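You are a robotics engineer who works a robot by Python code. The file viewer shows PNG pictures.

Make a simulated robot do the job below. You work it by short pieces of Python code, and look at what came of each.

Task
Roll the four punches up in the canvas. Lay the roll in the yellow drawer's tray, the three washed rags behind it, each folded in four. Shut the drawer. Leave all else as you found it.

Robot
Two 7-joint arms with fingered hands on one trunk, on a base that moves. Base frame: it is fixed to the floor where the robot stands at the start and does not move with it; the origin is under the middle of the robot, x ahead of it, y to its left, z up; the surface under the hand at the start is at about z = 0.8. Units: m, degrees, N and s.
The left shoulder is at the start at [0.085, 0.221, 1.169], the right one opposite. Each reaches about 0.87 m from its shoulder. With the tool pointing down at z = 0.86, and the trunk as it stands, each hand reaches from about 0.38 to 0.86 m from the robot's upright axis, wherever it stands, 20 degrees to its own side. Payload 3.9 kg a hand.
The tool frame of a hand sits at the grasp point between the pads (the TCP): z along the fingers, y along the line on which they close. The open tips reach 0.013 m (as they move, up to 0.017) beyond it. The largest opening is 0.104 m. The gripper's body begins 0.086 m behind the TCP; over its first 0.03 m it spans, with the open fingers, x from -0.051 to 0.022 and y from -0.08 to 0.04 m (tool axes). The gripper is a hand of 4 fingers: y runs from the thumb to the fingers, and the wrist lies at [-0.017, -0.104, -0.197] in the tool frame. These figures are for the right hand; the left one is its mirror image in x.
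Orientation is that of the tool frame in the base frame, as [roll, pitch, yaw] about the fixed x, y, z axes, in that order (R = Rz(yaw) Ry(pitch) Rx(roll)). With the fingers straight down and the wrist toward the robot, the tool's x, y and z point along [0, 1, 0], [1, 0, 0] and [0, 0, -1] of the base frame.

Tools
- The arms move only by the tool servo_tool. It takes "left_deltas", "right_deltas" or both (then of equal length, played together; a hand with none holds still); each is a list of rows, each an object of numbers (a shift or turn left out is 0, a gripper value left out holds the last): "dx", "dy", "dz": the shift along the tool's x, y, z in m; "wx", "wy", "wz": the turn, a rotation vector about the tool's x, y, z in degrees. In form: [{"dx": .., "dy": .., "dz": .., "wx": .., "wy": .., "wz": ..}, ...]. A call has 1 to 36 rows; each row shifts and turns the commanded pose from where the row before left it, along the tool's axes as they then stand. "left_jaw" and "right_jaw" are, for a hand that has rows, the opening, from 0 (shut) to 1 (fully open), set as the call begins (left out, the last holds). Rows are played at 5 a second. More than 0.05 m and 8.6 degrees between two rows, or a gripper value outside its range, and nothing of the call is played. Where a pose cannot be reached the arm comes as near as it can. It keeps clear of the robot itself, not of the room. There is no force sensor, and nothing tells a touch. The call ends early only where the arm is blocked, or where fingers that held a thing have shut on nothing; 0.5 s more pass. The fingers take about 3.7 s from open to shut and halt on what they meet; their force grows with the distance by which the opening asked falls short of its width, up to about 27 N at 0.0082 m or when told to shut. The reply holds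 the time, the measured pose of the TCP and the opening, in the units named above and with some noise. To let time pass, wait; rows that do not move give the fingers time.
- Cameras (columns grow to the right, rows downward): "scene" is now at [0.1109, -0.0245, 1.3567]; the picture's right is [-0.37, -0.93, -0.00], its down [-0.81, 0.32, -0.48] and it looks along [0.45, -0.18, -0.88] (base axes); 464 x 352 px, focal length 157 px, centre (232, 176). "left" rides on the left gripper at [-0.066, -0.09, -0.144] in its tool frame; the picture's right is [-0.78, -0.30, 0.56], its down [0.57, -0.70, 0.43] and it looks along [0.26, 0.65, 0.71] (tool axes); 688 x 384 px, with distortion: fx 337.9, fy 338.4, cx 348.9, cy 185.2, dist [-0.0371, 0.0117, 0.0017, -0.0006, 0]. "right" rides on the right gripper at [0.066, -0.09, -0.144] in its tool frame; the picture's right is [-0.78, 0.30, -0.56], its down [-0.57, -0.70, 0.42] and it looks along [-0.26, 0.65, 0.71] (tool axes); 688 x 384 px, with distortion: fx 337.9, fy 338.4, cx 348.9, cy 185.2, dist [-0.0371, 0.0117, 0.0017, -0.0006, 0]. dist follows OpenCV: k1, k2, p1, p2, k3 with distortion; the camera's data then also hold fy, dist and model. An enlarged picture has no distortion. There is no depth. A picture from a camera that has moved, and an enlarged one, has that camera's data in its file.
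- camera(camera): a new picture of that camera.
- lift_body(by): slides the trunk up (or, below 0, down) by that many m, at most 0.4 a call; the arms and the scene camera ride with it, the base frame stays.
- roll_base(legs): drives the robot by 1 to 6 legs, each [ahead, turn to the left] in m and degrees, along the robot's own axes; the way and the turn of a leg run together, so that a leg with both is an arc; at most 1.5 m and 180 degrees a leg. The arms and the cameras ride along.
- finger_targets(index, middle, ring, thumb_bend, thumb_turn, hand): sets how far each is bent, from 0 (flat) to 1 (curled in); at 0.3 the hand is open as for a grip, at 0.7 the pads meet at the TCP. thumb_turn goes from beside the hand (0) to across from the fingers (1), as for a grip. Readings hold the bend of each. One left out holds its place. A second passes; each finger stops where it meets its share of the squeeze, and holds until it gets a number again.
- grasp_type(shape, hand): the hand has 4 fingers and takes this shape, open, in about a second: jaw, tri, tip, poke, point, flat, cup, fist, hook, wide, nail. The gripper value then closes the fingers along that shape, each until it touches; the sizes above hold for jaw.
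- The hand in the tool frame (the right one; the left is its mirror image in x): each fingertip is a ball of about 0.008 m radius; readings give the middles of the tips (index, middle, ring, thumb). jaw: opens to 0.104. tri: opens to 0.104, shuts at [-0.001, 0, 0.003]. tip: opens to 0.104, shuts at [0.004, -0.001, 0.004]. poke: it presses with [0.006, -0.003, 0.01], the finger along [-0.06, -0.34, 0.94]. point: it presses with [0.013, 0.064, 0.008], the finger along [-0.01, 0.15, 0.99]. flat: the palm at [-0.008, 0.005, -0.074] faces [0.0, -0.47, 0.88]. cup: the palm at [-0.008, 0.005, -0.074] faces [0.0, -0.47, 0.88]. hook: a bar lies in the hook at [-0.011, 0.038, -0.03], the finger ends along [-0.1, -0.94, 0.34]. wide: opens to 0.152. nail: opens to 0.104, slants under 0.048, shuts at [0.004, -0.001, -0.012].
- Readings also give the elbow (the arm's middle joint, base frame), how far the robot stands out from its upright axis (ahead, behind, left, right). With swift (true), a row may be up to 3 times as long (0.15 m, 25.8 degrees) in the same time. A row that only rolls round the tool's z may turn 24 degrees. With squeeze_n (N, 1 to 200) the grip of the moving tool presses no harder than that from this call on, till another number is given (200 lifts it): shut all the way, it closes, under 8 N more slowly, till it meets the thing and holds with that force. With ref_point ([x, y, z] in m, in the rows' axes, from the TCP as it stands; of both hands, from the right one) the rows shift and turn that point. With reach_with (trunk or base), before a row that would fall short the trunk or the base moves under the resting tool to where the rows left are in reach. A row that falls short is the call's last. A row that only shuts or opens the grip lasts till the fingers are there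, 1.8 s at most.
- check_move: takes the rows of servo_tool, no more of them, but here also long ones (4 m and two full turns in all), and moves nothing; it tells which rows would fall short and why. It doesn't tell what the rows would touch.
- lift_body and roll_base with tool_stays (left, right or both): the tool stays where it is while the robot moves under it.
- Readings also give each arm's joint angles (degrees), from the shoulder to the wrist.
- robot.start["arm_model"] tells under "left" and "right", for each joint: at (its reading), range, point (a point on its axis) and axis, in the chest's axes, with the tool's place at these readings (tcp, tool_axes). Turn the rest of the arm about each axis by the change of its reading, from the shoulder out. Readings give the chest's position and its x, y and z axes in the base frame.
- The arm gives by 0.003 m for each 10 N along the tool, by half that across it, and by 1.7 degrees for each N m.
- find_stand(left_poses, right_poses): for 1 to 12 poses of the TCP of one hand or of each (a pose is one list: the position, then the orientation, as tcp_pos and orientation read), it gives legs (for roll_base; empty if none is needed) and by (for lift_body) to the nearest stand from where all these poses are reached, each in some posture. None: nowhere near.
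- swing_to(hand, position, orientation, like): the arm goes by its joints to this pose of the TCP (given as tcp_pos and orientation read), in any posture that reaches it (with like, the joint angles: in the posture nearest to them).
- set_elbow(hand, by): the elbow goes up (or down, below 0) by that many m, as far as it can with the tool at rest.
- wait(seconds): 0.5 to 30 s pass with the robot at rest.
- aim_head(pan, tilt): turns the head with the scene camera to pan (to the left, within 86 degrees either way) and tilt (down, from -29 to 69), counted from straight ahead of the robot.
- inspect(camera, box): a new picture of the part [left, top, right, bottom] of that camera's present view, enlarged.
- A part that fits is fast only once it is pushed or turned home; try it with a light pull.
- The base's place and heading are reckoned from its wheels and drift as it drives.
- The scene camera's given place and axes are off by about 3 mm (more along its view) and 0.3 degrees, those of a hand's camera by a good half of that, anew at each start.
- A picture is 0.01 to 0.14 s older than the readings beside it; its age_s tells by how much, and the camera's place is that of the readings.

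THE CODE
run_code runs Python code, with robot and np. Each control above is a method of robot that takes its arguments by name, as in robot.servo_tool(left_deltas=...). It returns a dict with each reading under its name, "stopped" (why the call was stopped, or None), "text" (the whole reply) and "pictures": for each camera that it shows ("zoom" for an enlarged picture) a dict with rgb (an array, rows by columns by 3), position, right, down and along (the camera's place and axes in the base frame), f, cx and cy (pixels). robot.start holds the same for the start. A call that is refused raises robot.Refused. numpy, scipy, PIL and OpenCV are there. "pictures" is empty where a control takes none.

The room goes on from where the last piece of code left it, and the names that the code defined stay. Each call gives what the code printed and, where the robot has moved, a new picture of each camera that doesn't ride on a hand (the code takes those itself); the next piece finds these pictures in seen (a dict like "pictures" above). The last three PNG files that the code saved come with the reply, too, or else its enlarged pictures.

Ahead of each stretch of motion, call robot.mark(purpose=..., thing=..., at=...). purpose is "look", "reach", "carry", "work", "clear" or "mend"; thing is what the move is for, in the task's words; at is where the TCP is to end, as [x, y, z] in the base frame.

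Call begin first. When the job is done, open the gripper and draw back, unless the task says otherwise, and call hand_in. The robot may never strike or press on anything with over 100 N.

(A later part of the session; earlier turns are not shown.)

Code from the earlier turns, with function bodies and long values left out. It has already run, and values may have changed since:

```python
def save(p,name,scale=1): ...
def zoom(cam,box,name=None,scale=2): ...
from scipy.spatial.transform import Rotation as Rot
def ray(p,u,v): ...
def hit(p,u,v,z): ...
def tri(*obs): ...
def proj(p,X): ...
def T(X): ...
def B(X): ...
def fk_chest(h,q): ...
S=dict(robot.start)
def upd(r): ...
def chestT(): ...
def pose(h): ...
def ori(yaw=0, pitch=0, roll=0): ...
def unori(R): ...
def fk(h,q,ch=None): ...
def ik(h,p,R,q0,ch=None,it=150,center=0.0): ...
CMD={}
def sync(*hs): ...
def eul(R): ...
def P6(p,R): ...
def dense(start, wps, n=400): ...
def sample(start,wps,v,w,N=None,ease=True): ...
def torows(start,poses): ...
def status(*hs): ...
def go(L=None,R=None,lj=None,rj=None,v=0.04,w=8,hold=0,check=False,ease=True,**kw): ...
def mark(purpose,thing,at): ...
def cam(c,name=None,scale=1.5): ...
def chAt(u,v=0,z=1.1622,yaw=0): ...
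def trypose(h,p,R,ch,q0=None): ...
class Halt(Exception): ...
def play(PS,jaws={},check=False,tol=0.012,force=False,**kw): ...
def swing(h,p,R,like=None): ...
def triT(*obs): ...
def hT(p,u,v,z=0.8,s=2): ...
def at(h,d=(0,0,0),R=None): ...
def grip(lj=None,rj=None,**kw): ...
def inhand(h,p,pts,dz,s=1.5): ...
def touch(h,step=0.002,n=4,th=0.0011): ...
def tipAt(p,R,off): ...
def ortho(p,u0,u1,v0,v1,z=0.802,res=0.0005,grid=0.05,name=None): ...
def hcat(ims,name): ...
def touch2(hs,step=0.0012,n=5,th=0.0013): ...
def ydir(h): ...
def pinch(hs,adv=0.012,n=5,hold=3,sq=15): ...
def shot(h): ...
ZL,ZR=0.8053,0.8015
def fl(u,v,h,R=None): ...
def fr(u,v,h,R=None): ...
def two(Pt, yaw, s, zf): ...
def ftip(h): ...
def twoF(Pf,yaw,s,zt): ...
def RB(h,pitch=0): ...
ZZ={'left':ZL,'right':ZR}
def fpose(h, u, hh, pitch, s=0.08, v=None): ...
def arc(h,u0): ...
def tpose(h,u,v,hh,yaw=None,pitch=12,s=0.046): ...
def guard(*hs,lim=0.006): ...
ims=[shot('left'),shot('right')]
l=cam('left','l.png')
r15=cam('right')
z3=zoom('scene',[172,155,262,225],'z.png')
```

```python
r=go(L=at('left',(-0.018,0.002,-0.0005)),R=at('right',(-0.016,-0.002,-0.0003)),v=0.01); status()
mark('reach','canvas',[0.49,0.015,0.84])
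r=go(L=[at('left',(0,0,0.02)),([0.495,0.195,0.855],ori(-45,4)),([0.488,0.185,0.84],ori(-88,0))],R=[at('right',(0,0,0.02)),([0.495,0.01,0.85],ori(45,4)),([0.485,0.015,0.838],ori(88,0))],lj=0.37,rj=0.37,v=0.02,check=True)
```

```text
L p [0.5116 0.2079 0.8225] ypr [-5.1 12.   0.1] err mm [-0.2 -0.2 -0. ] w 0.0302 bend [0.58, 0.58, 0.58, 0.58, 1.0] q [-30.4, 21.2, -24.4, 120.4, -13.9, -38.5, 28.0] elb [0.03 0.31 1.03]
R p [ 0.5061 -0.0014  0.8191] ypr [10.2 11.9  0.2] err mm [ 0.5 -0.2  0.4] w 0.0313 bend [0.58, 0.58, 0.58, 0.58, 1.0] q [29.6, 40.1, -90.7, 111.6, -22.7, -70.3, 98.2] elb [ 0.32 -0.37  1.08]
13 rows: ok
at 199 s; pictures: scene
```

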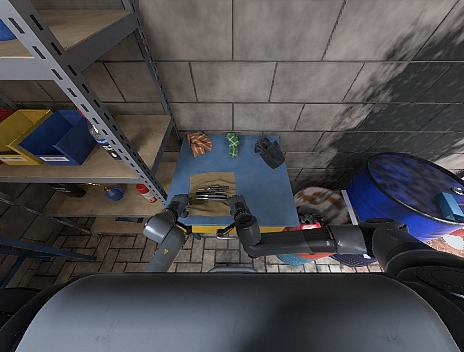

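```python
def armballs(h,q,ch=None):
    p,R,pts,axs=fk(h,q,ch)
    el=pts[3]; wr=pts[5]; a5=axs[4]
    fe=pts[4]+a5*((wr-pts[4])@a5)     # end of the forearm
    b=[(el,0.065),(wr,0.065),(pts[6],0.05)]
    b+=[(pts[4]+(fe-pts[4])*t,0.048) for t in np.linspace(0,1,6)]+[((el+pts[4])/2,0.055)]
    return b
def shelfclear(q,ch=None):
    m=9
    for c,rad in armballs('left',q,ch):
        du=max(0.578-c[0],0); dv=max(0.345-c[1],0); m=min(m,np.hypot(du,dv)-rad)
    return m
def sim(h,wps,show=True):
    q=np.array(S[h+'_joint angles'],float); out=[]
    for p,R in sample(CMD[h],wps if isinstance(wps,list) else [wps],0.03,6):
        q,e,pts=ik(h,p,R,q,it=30); out.append((shelfclear(q) if h=='left' else 0,e[0]))
    if show: print(h,'min shelf clearance %.3f'%min(o[0] for o in out),'max err %.3f'%max(o[1] for o in out),'q',np.round(q),'elb',np.round(pts[3],2),'wr',np.round(pts[5],2))
    return q
WL=[at('left',(0,0,0.02)),([0.495,0.195,0.855],ori(-45,4)),([0.488,0.185,0.84],ori(-88,0))]
WR=[at('right',(0,0,0.02)),([0.495,0.01,0.85],ori(45,4)),([0.485,0.015,0.838],ori(88,0))]
print(shelfclear(S['left_joint angles'])); q=sim('left',WL); sim('right',WR)
if shelfclear(q)>0.015:
    r=go(L=WL,R=WR,lj=0.37,rj=0.37,v=0.02); status(); print(shelfclear(S['left_joint angles']))
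    l=cam('left','l.png'); r15=cam('right'); z3=zoom('scene',[172,155,262,225],'z.png')
    hcat([ortho(p,0.44,0.76,-0.05,0.25,res=0.0006,z=zz_,grid=0.02) for p,zz_ in ((l,0.8055),(r15,0.802),(z3,0.802))],'o.png')
```

```text
0.15032309818698963
left min shelf clearance 0.030 max err 0.000 q [ 14.  70. -47. 121.  85. -48. -52.] elb [0.24 0.48 1.17] wr [0.5  0.29 1.04]
right min shelf clearance 0.000 max err 0.000 q [  79.   46. -122.  113.   27.   -9.   40.] elb [ 0.45 -0.35  1.27] wr [ 0.5  -0.09  1.03]
L p [0.4881 0.1846 0.8391] ypr [-88.1   0.2  -0.1] err mm [ 0.1 -0.4 -0.9] w 0.0386 bend [0.55, 0.55, 0.56, 0.55, 1.0] q [13.7, 69.1, -46.0, 121.0, 85.4, -48.6, -52.8] elb [0.24 0.48 1.17]
R p [0.4852 0.0149 0.8378] ypr [88.1  0.1 -0.1] err mm [ 0.2 -0.1 -0.2] w 0.0378 bend [0.55, 0.55, 0.55, 0.55, 1.0] q [78.3, 46.0, -121.8, 113.4, 27.4, -8.8, 39.5] elb [ 0.45 -0.35  1.27]
0.029324899505404872
at 202 s; pictures: scene, l.png, z.png, o.png
```

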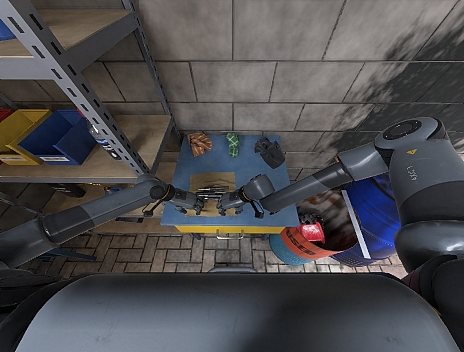

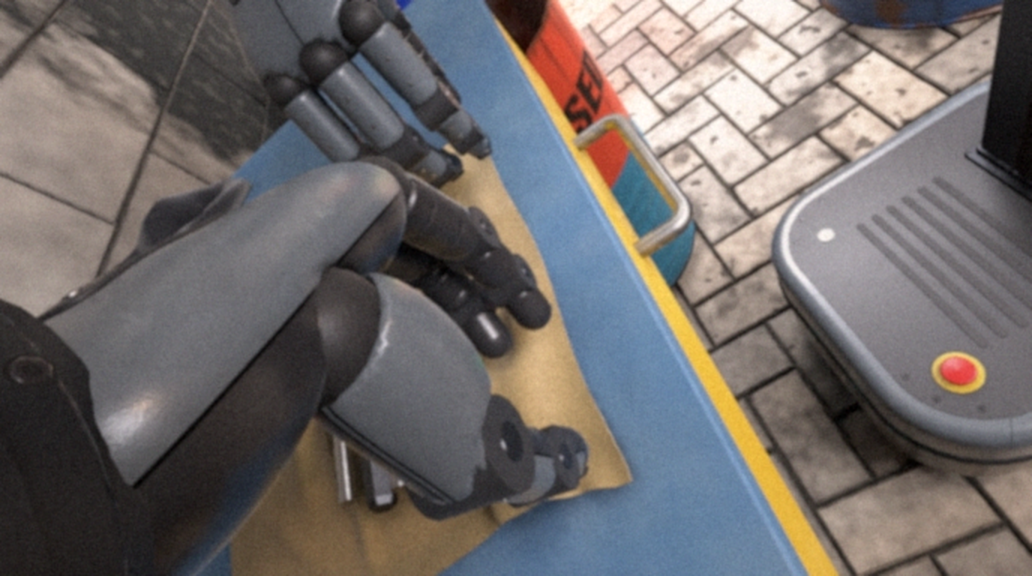

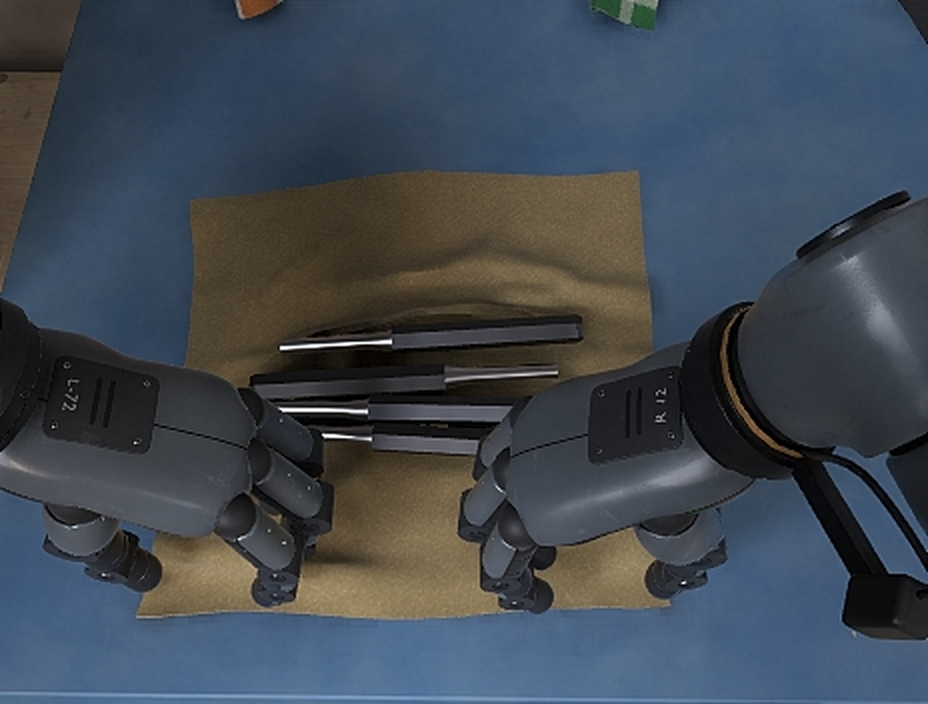

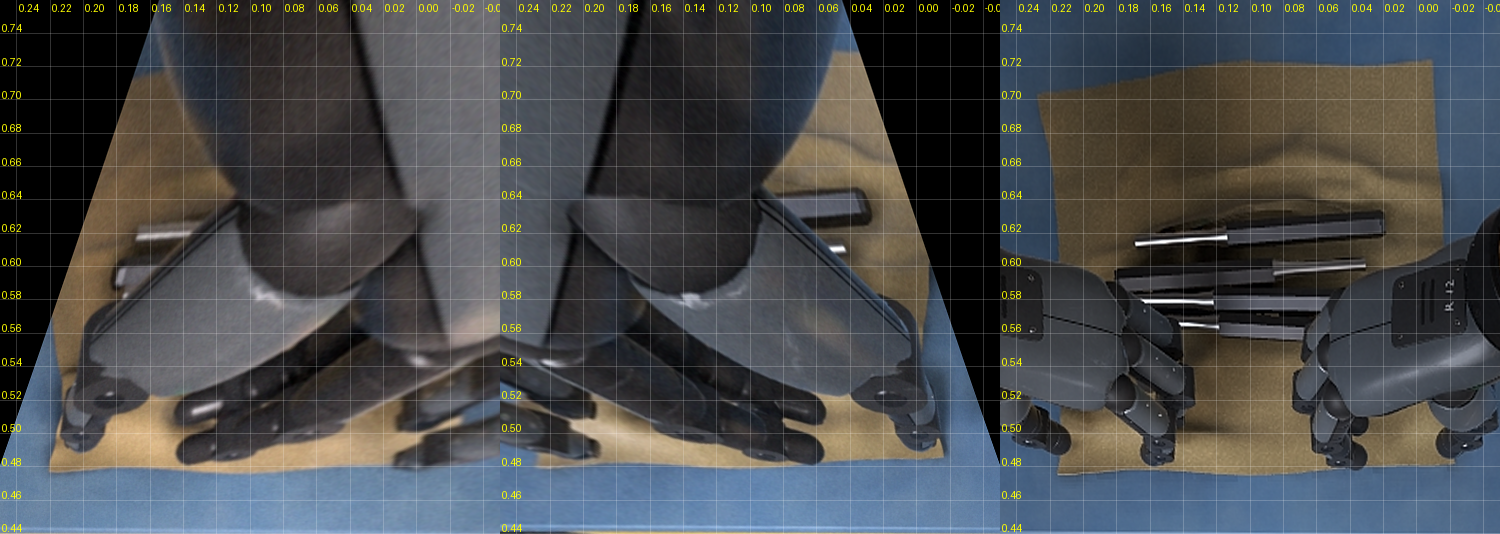

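```python
def ppose(h,u,v,yaw,s,dz=0,pitch=0.0):
    # thumb tip at (u,v), tips just on the bench (+dz)
    R=ori(yaw,pitch); p=np.array([u,v,0])+R[:,1]*s/2; p[2]=ZZ[h]+0.0125+dz; return (p,R)
r=go(L=[ppose('left',0.487,0.212,-88,0.054,0.008),ppose('left',0.487,0.212,-88,0.054,-0.001)],R=[ppose('right',0.493,-0.008,89,0.054,0.008),ppose('right',0.493,-0.008,89,0.054,-0.001)],v=0.01)
touch2(['left','right'],th=0.0018); guard('left','right'); status()
r=pinch(['left','right'],adv=0.019,n=6,hold=3,sq=20); status(); print(S['left_fingertips'],S['right_fingertips'])
z3a=zoom('scene',[182,185,252,225],'za.png')
r=go(L=at('left',(0.002,0.003,0.018)),R=at('right',(0.002,-0.003,0.018)),v=0.008); status()
z3=zoom('scene',[182,185,252,225],'z.png'); hcat([shot('left'),shot('right')],'st.png')
```

```text
left touch z 0.8157 cmd 0.8132
right touch z 0.8145 cmd 0.8118
L p [0.488  0.1843 0.8157] ypr [-88.    0.1   0. ] err mm [ 0.  -0.7  2.5] w 0.0386 bend [0.55, 0.55, 0.56, 0.55, 1.0] q [13.5, 66.3, -47.8, 117.5, 83.7, -47.6, -54.6] elb [0.24 0.48 1.16]
R p [0.4935 0.019  0.8145] ypr [89.   0.2 -0.2] err mm [-0.   0.   2.7] w 0.0389 bend [0.55, 0.55, 0.55, 0.55, 1.0] q [76.3, 42.3, -122.1, 107.5, 28.1, -6.3, 38.2] elb [ 0.45 -0.34  1.25]
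L p [0.4889 0.1663 0.8161] ypr [-87.9  -0.2   0.3] err mm [0.3 0.3 2.9] w 0.0 bend [0.7, 0.71, 0.72, 0.7, 1.0] q [14.5, 64.1, -49.3, 118.1, 79.7, -47.9, -50.8] elb [0.24 0.47 1.15]
R p [0.4932 0.0387 0.8152] ypr [89.   0.1 -0.3] err mm [-0.6  0.7  3.4] w 0.0 bend [0.69, 0.71, 0.72, 0.7, 1.0] q [76.5, 39.4, -121.1, 106.3, 29.1, -7.6, 39.0] elb [ 0.46 -0.32  1.25]
[[-0.0076, 0.0037, 0.0041], [0.0105, 0.0029, 0.005], [0.0285, 0.0, 0.0007], [0.0005, -0.0089, 0.0035]] [[0.0072, 0.0057, 0.0052], [-0.0109, 0.003, 0.0059], [-0.0293, -0.0001, -0.0001], [0.0003, -0.0098, 0.004]]
L p [0.4908 0.1679 0.8305] ypr [-88.  -0.   0.] err mm [ 0.2 -1.2 -0.7] w 0.0 bend [0.7, 0.71, 0.72, 0.7, 1.0] q [14.6, 65.9, -47.9, 120.0, 81.4, -48.7, -50.2] elb [0.24 0.47 1.15]
R p [0.4962 0.0351 0.8302] ypr [88.9  0.2  0. ] err mm [0.4 0.1 0.4] w 0.0 bend [0.68, 0.71, 0.72, 0.7, 1.0] q [79.4, 41.0, -122.0, 108.8, 30.1, -7.2, 39.5] elb [ 0.46 -0.33  1.26]
at 210 s; pictures: scene, za.png, z.png, st.png
```

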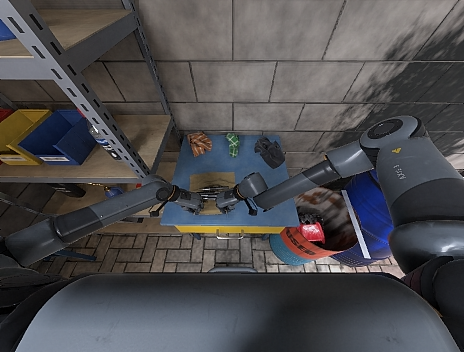

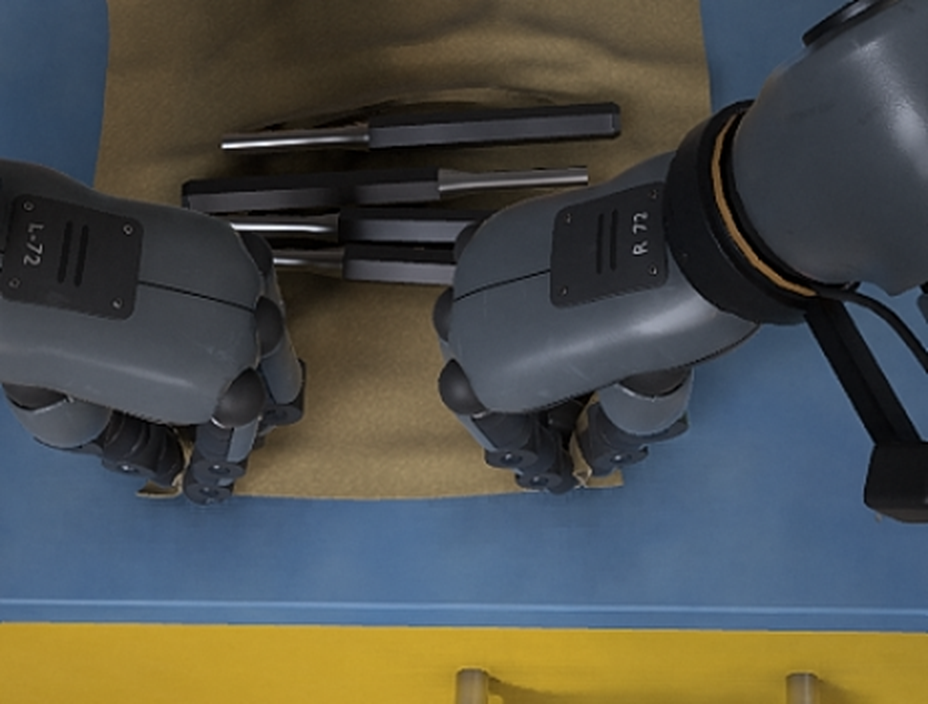

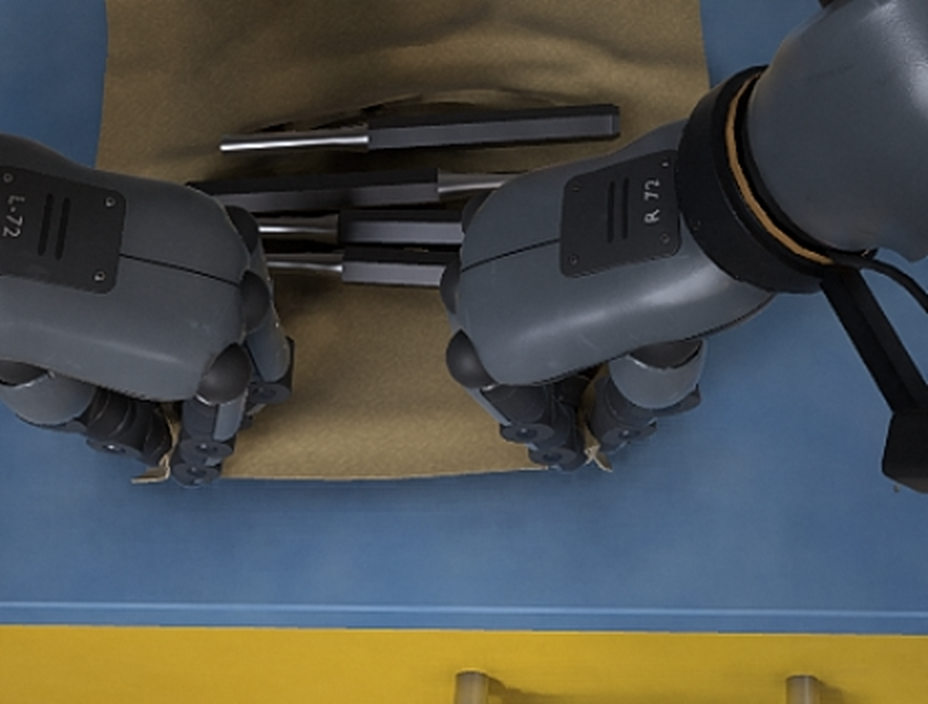

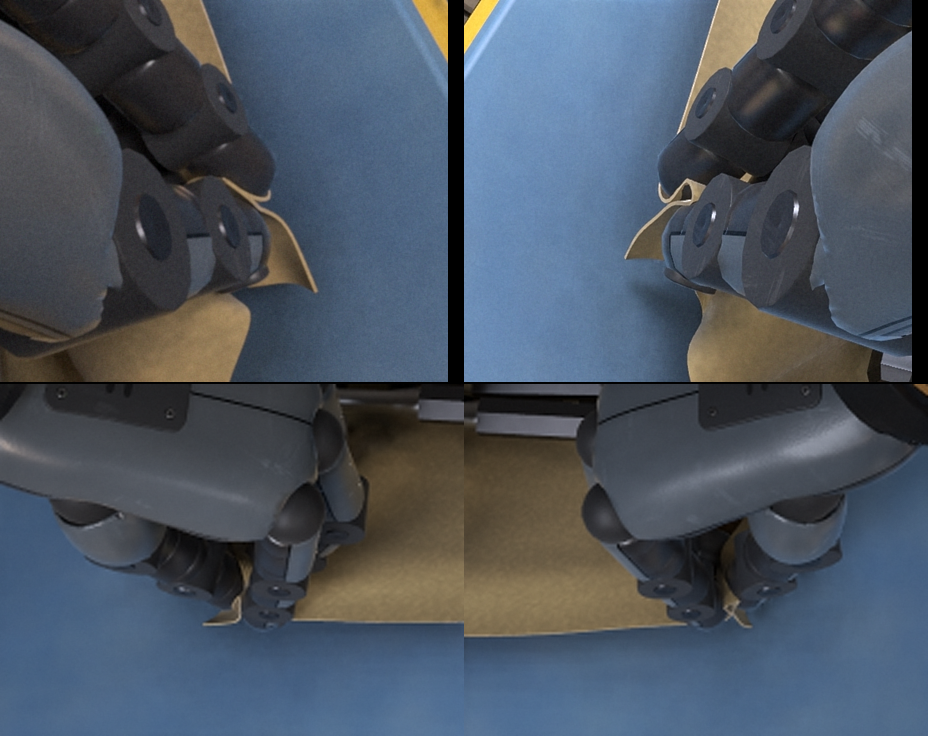

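```python
def RY(h,yaw,pitch):
    sg=1 if h=='right' else -1
    return Rot.from_euler('y',-pitch,degrees=True).as_matrix()@ori(yaw*sg)
mark('work','canvas',[0.565,0.035,0.85])
WL=[([0.505,0.169,0.846],RY('left',72,0)),([0.535,0.169,0.860],RY('left',52,-6)),([0.560,0.169,0.858],RY('left',45,-12))]
WR=[([0.510,0.034,0.843],RY('right',72,0)),([0.540,0.034,0.857],RY('right',52,-6)),([0.565,0.034,0.855],RY('right',45,-12))]
q=sim('left',WL); sim('right',WR)
r=go(L=WL,R=WR,v=0.012,w=6); status()
r=upd(robot.finger_targets(ring=0.3,hand='right')); r=upd(robot.finger_targets(ring=0.3,hand='left')); status(); print(S['left_fingertips'],S['right_fingertips'])
l=cam('left','l.png'); r15=cam('right','r.png'); z3=zoom('scene',[172,155,262,225],'z.png')
```

```text
left min shelf clearance 0.033 max err 0.000 q [ 16.  58. -43. 117.  58. -55.   5.] elb [0.26 0.45 1.13] wr [0.54 0.25 1.06]
right min shelf clearance 0.000 max err 0.000 q [  70.   43. -104.  107.   43.  -33.   62.] elb [ 0.44 -0.34  1.23] wr [ 0.55 -0.05  1.06]
L p [0.56   0.1668 0.8575] ypr [-45.5  -8.1  -8.9] err mm [ 0.  -2.2 -0.5] w 0.0 bend [0.7, 0.7, 0.72, 0.7, 1.0] q [16.1, 58.2, -43.7, 116.3, 58.1, -53.8, 4.9] elb [0.26 0.45 1.13]
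R p [0.5647 0.0367 0.8558] ypr [46.  -8.1  8.9] err mm [-0.3  2.7  0.8] w 0.0 bend [0.68, 0.7, 0.72, 0.7, 1.0] q [70.9, 42.8, -104.3, 107.0, 42.7, -32.4, 62.1] elb [ 0.45 -0.34  1.23]
L p [0.56   0.1668 0.8576] ypr [-45.6  -8.   -8.8] err mm [ 0.  -2.2 -0.4] w 0.0 bend [0.7, 0.7, 0.47, 0.7, 1.0] q [16.0, 58.2, -43.7, 116.4, 58.0, -53.7, 4.9] elb [0.26 0.45 1.13]
R p [0.5647 0.0368 0.8559] ypr [46.  -8.1  8.9] err mm [-0.3  2.8  0.9] w 0.0 bend [0.68, 0.7, 0.3, 0.7, 1.0] q [70.9, 42.8, -104.2, 107.0, 42.6, -32.4, 62.2] elb [ 0.45 -0.34  1.23]
[[-0.0076, 0.0037, 0.0041], [0.0113, 0.005, 0.0052], [0.0318, 0.0338, 0.0063], [0.0021, -0.0063, 0.0028]] [[0.0076, 0.0057, 0.0049], [-0.0106, 0.0025, 0.0056], [-0.0351, 0.0593, 0.0008], [-0.0014, -0.0069, 0.003]]
at 215 s; pictures: scene, l.png, r.png, z.png
```

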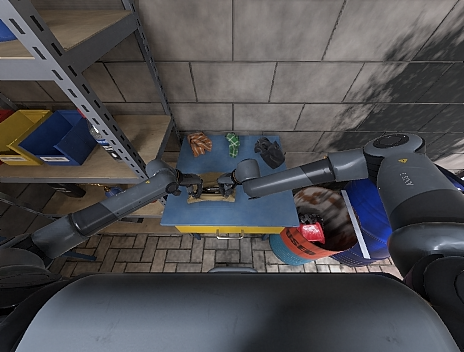

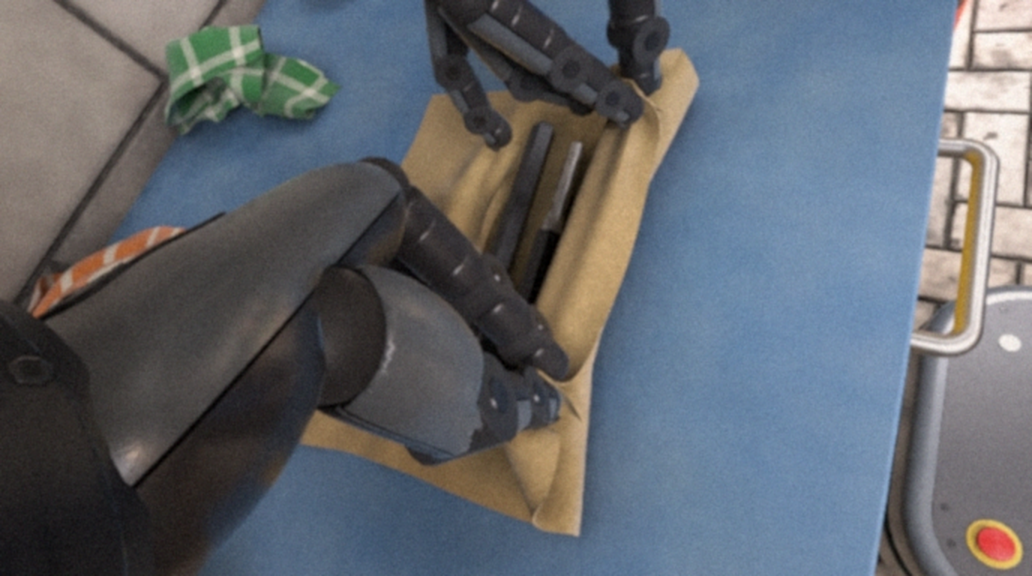

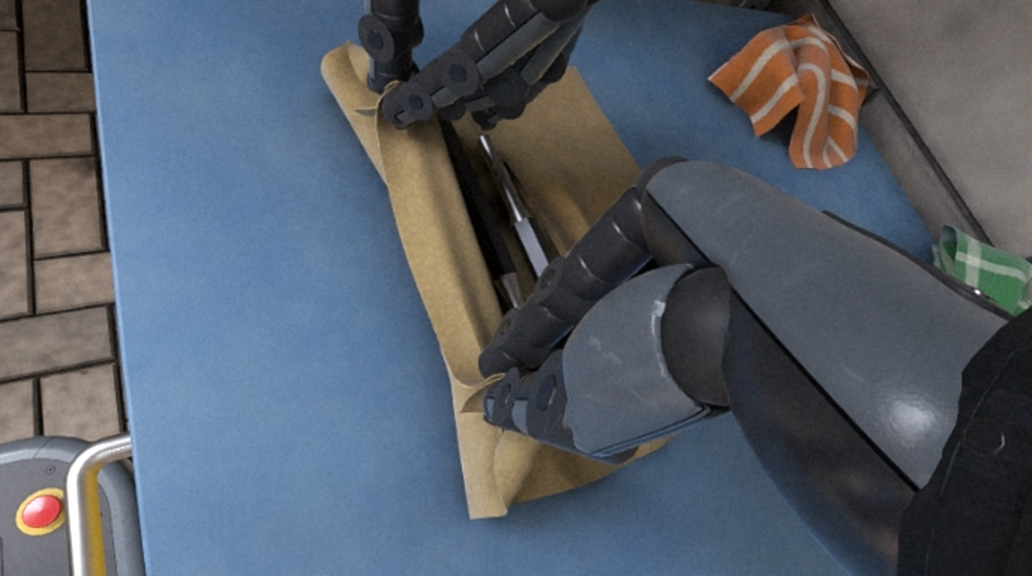

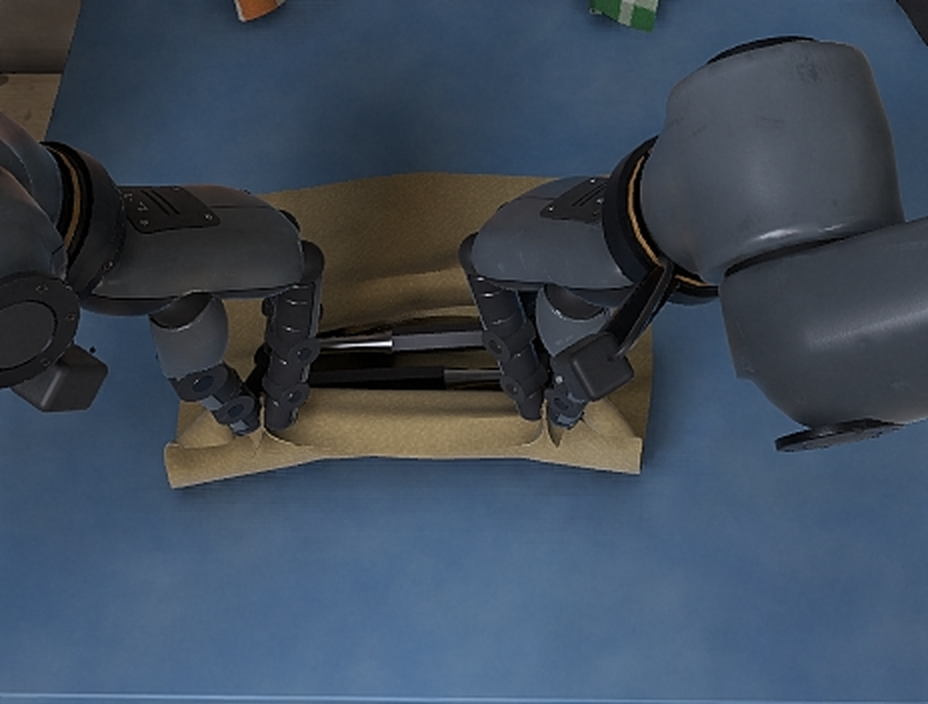

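```python
r=go(L=at('left',(0,-0.003,0)),R=at('right',(0,0.003,0)),v=0.01)
r=upd(robot.finger_targets(middle=0.35,ring=0.3,hand='right')); r=upd(robot.finger_targets(middle=0.35,ring=0.3,hand='left')); status(); print(S['left_fingertips'],S['right_fingertips'])
l=cam('left','l.png'); r15=cam('right','r.png'); z3=zoom('scene',[185,175,245,220],'z.png')
```

```text
L p [0.5603 0.1661 0.8575] ypr [-45.5  -8.3  -8.6] err mm [ 0.3  0.1 -0.5] w 0.0 bend [0.7, 0.52, 0.3, 0.73, 1.0] q [16.2, 57.9, -43.9, 116.3, 57.4, -54.1, 5.4] elb [0.26 0.45 1.13]
R p [0.5655 0.0369 0.8548] ypr [45.8 -8.4  8.6] err mm [ 0.5 -0.1 -0.2] w 0.0 bend [0.68, 0.35, 0.3, 0.75, 1.0] q [71.0, 42.4, -104.3, 106.7, 42.8, -32.8, 62.1] elb [ 0.45 -0.34  1.23]
[[-0.0076, 0.0037, 0.0041], [0.011, 0.0291, 0.0059], [0.0355, 0.0583, 0.0014], [0.0037, -0.0048, 0.0025]] [[0.0076, 0.0057, 0.0049], [-0.0105, 0.0525, 0.0047], [-0.0351, 0.0593, 0.0008], [-0.0043, -0.003, 0.0024]]
at 218 s; pictures: scene, l.png, r.png, z.png
```

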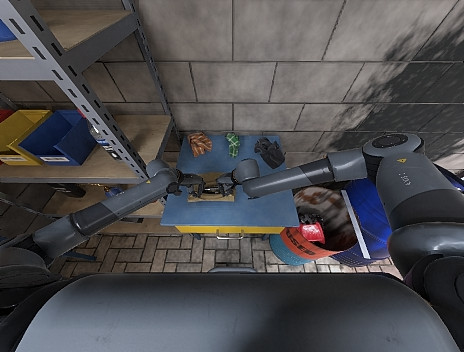

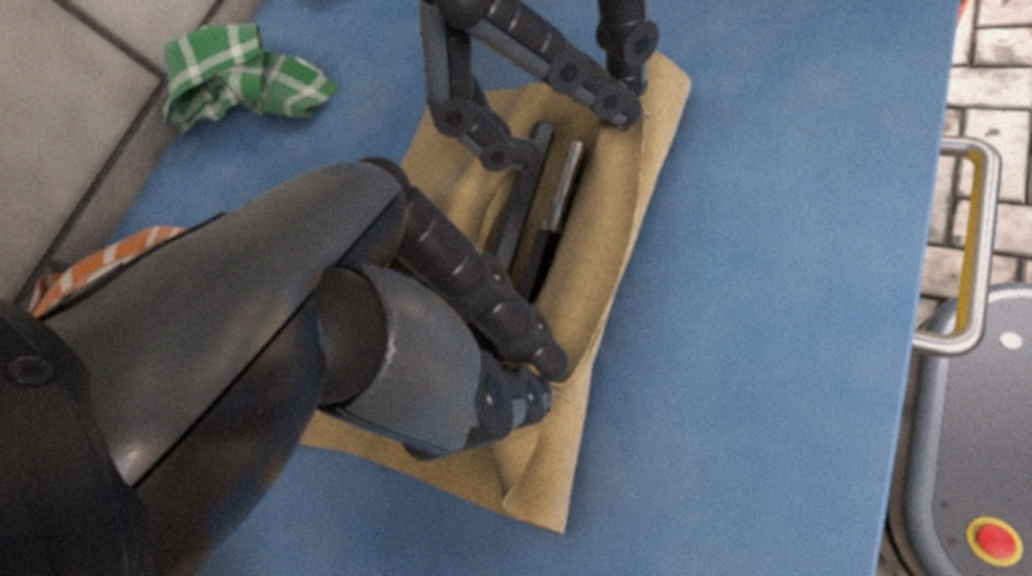

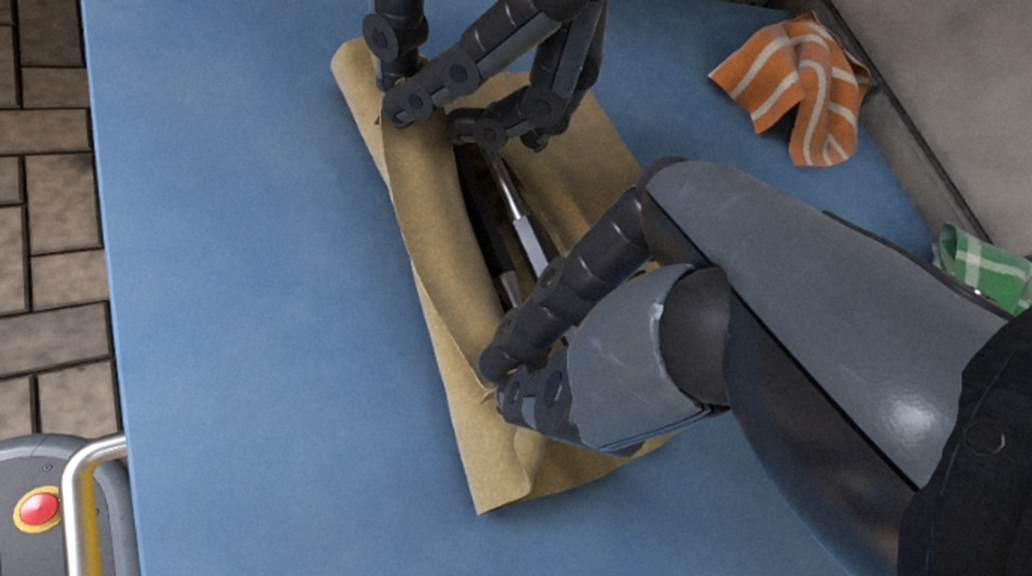

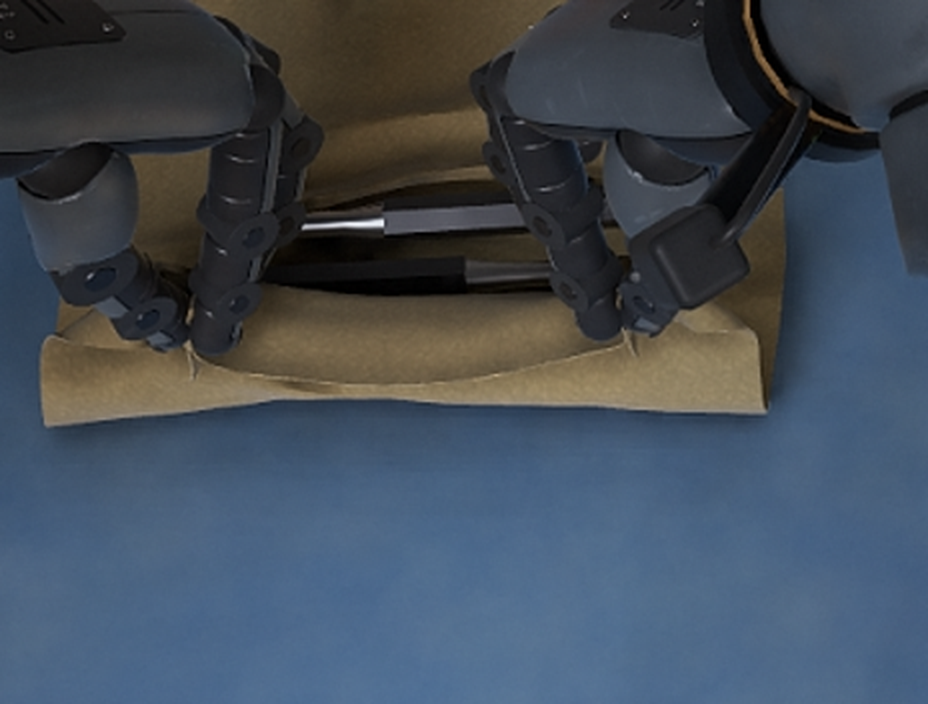

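```python
status()
import inspect as _i
a=shot('left'); b=shot('right')
z=zoom('scene',[172,155,262,225],'z.png')
```

```text
L p [0.5603 0.1661 0.8575] ypr [-45.5  -8.3  -8.6] err mm [ 0.3  0.1 -0.5] w 0.0 bend [0.7, 0.52, 0.3, 0.73, 1.0] q [16.2, 57.9, -43.9, 116.3, 57.4, -54.1, 5.4] elb [0.26 0.45 1.13]
R p [0.5655 0.0369 0.8548] ypr [45.8 -8.4  8.6] err mm [ 0.5 -0.1 -0.2] w 0.0 bend [0.68, 0.35, 0.3, 0.75, 1.0] q [71.0, 42.4, -104.3, 106.7, 42.8, -32.8, 62.1] elb [ 0.45 -0.34  1.23]
at 218 s; pictures: z.png
```

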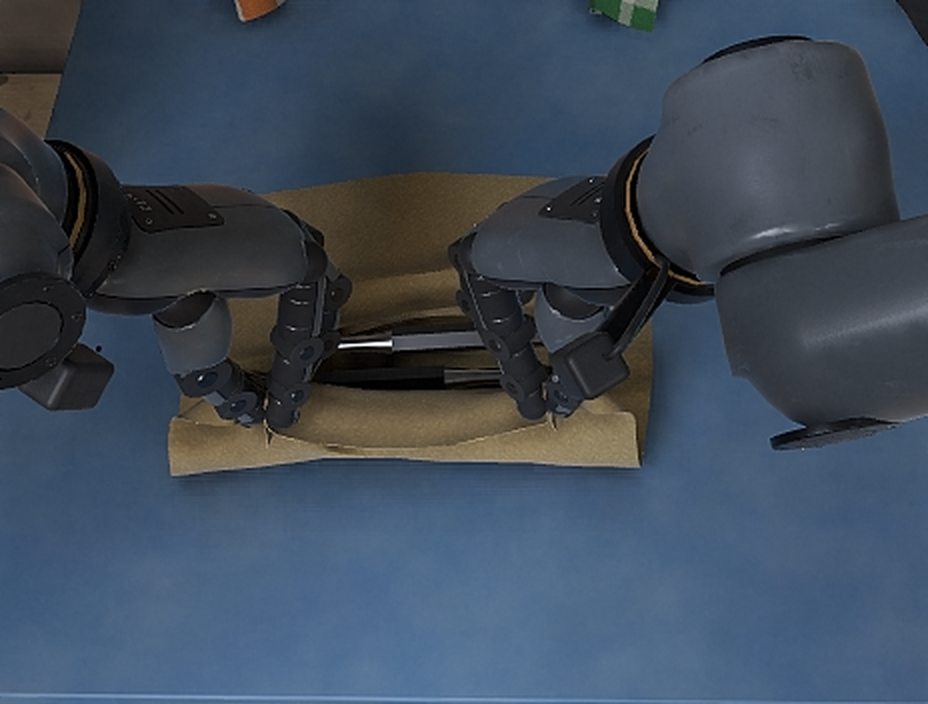

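```python
a=cam('left','l.png'); b=cam('right','r.png'); c=cam('scene','s.png',scale=2)
```

```text
at 218 s; pictures: l.png, r.png, s.png
```

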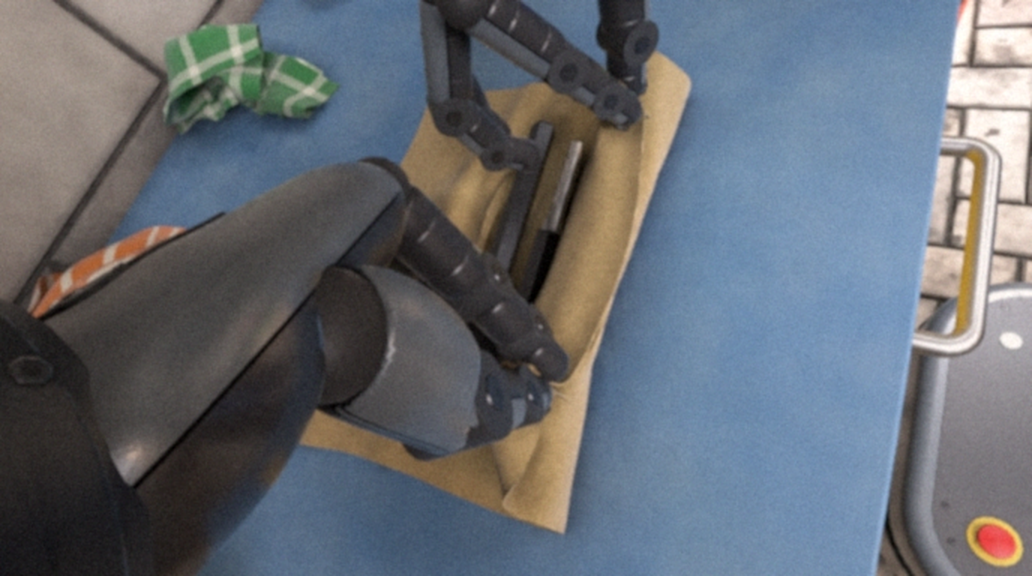

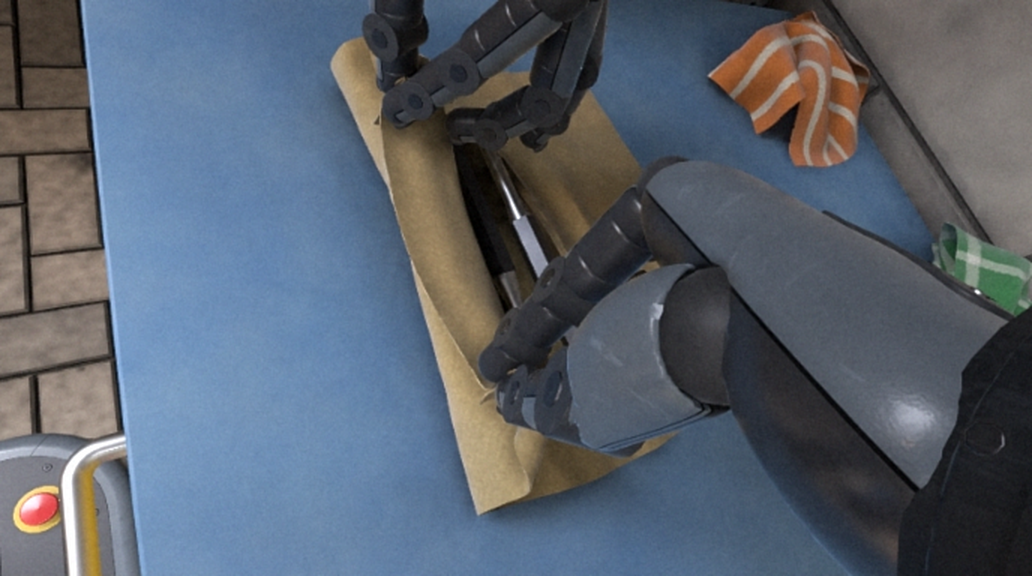

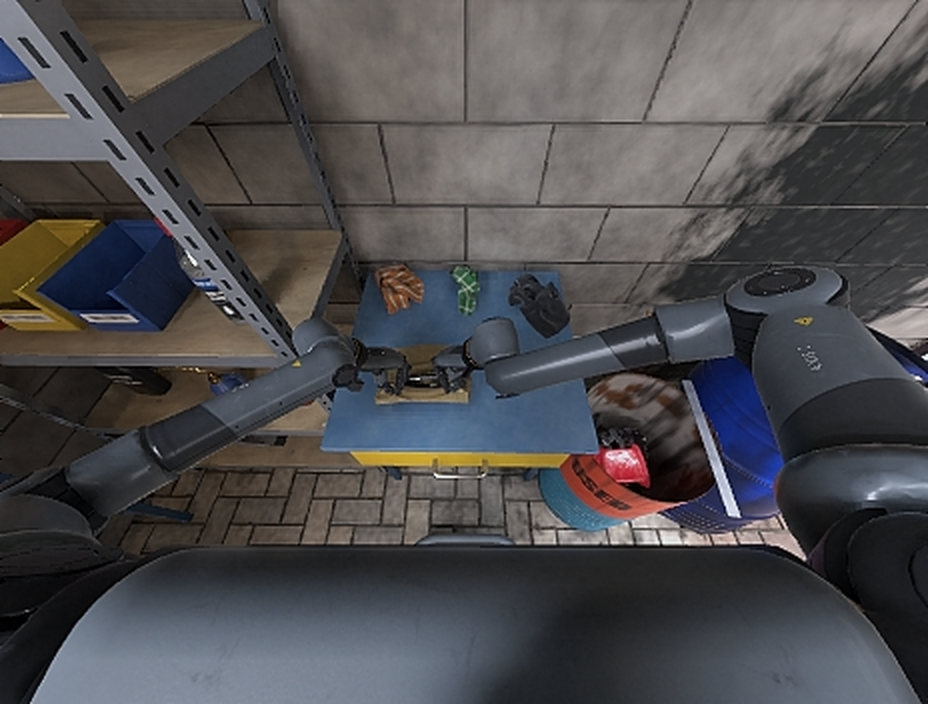

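```python
def both(u,h,vl,vr,yaw=45,pitch=-12):
    return (np.array([u,vl,ZL+h]),RY('left',yaw,pitch)),(np.array([u+0.002,vr,ZR+h]),RY('right',yaw,pitch))
W=[both(0.583,0.066,0.168,0.035),both(0.600,0.063,0.169,0.0345),both(0.614,0.055,0.169,0.0345)]
mark('work','canvas',[0.648,0.10,0.83])
go(L=[w[0] for w in W],R=[w[1] for w in W],v=0.010,check=True)
status()
a=cam('left','l.png'); b=cam('right','r.png'); z=zoom('scene',[172,155,262,225],'z.png')
```

```text
8 rows: ok
L p [0.5603 0.1661 0.8575] ypr [-45.5  -8.3  -8.6] err mm [ 0.3  0.1 -0.5] w 0.0 bend [0.7, 0.52, 0.3, 0.73, 1.0] q [16.2, 57.9, -43.9, 116.3, 57.4, -54.1, 5.4] elb [0.26 0.45 1.13]
R p [0.5655 0.0369 0.8548] ypr [45.8 -8.4  8.6] err mm [ 0.5 -0.1 -0.2] w 0.0 bend [0.68, 0.35, 0.3, 0.75, 1.0] q [71.0, 42.4, -104.3, 106.7, 42.8, -32.8, 62.1] elb [ 0.45 -0.34  1.23]
at 218 s; pictures: scene, l.png, r.png, z.png
```

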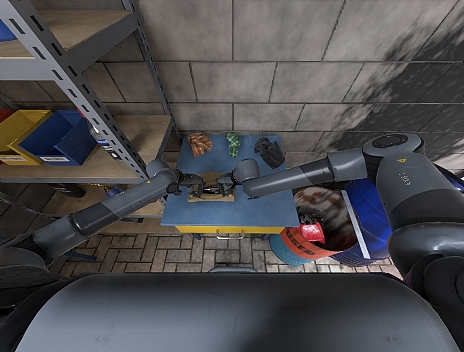

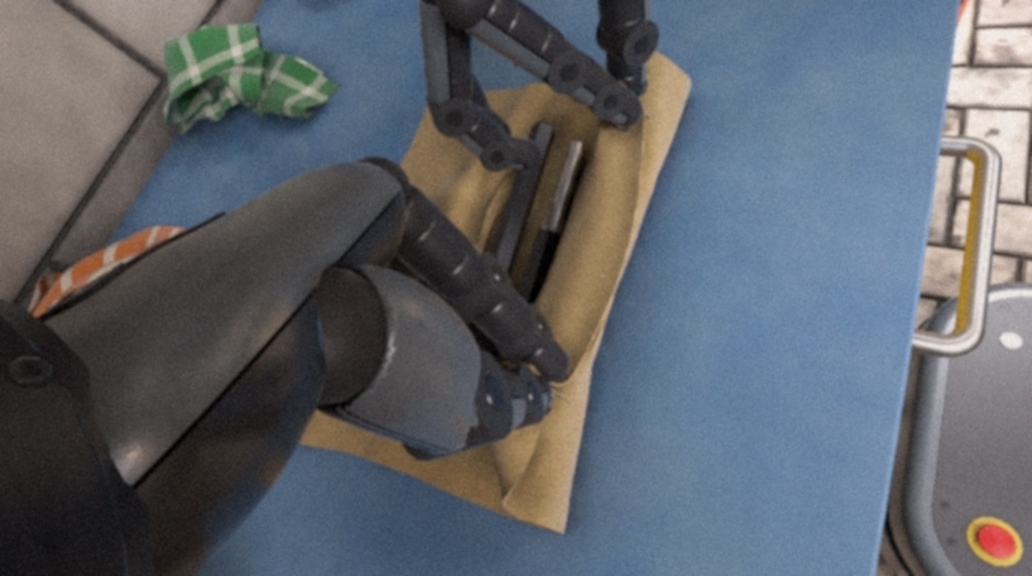

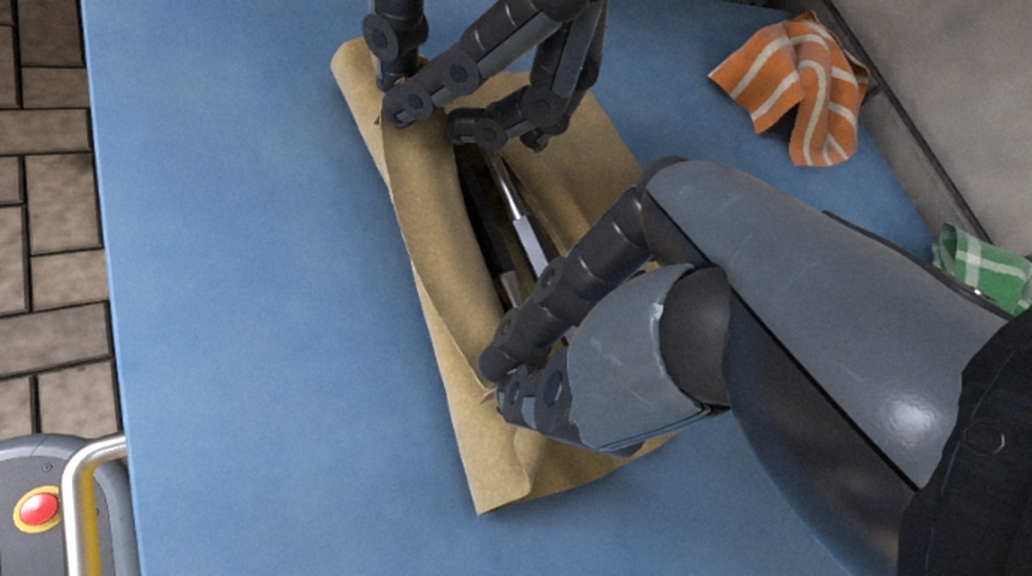

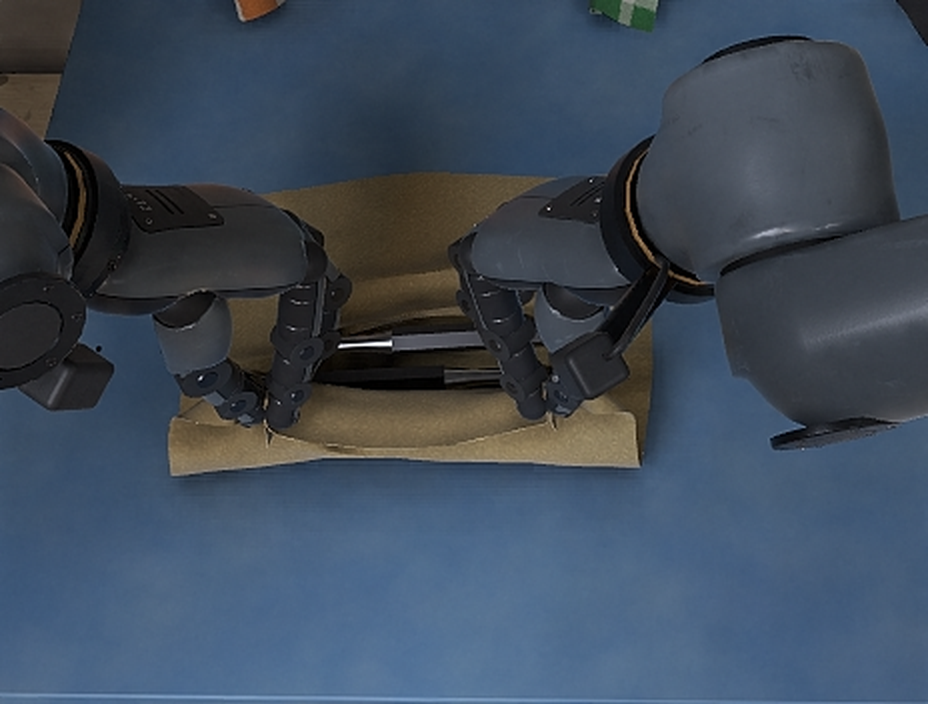

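```python
go(L=[w[0] for w in W],R=[w[1] for w in W],v=0.010)
status()
a=cam('left','l.png'); b=cam('right','r.png'); z=zoom('scene',[172,155,262,225],'z.png')
```

```text
L p [0.6142 0.169  0.8586] ypr [-45.5  -8.3  -8.5] err mm [ 0.2 -0.  -1.7] w 0.0 bend [0.7, 0.35, 0.3, 0.76, 1.0] q [24.2, 53.2, -44.3, 105.8, 62.9, -56.1, 0.1] elb [0.3  0.43 1.12]
R p [0.6165 0.035  0.856 ] ypr [45.9 -8.4  8.6] err mm [ 0.5  0.5 -0.5] w 0.0 bend [0.68, 0.35, 0.3, 0.75, 1.0] q [76.6, 38.9, -106.7, 97.8, 56.1, -27.2, 53.5] elb [ 0.46 -0.32  1.25]
at 221 s; pictures: scene, l.png, r.png, z.png
```

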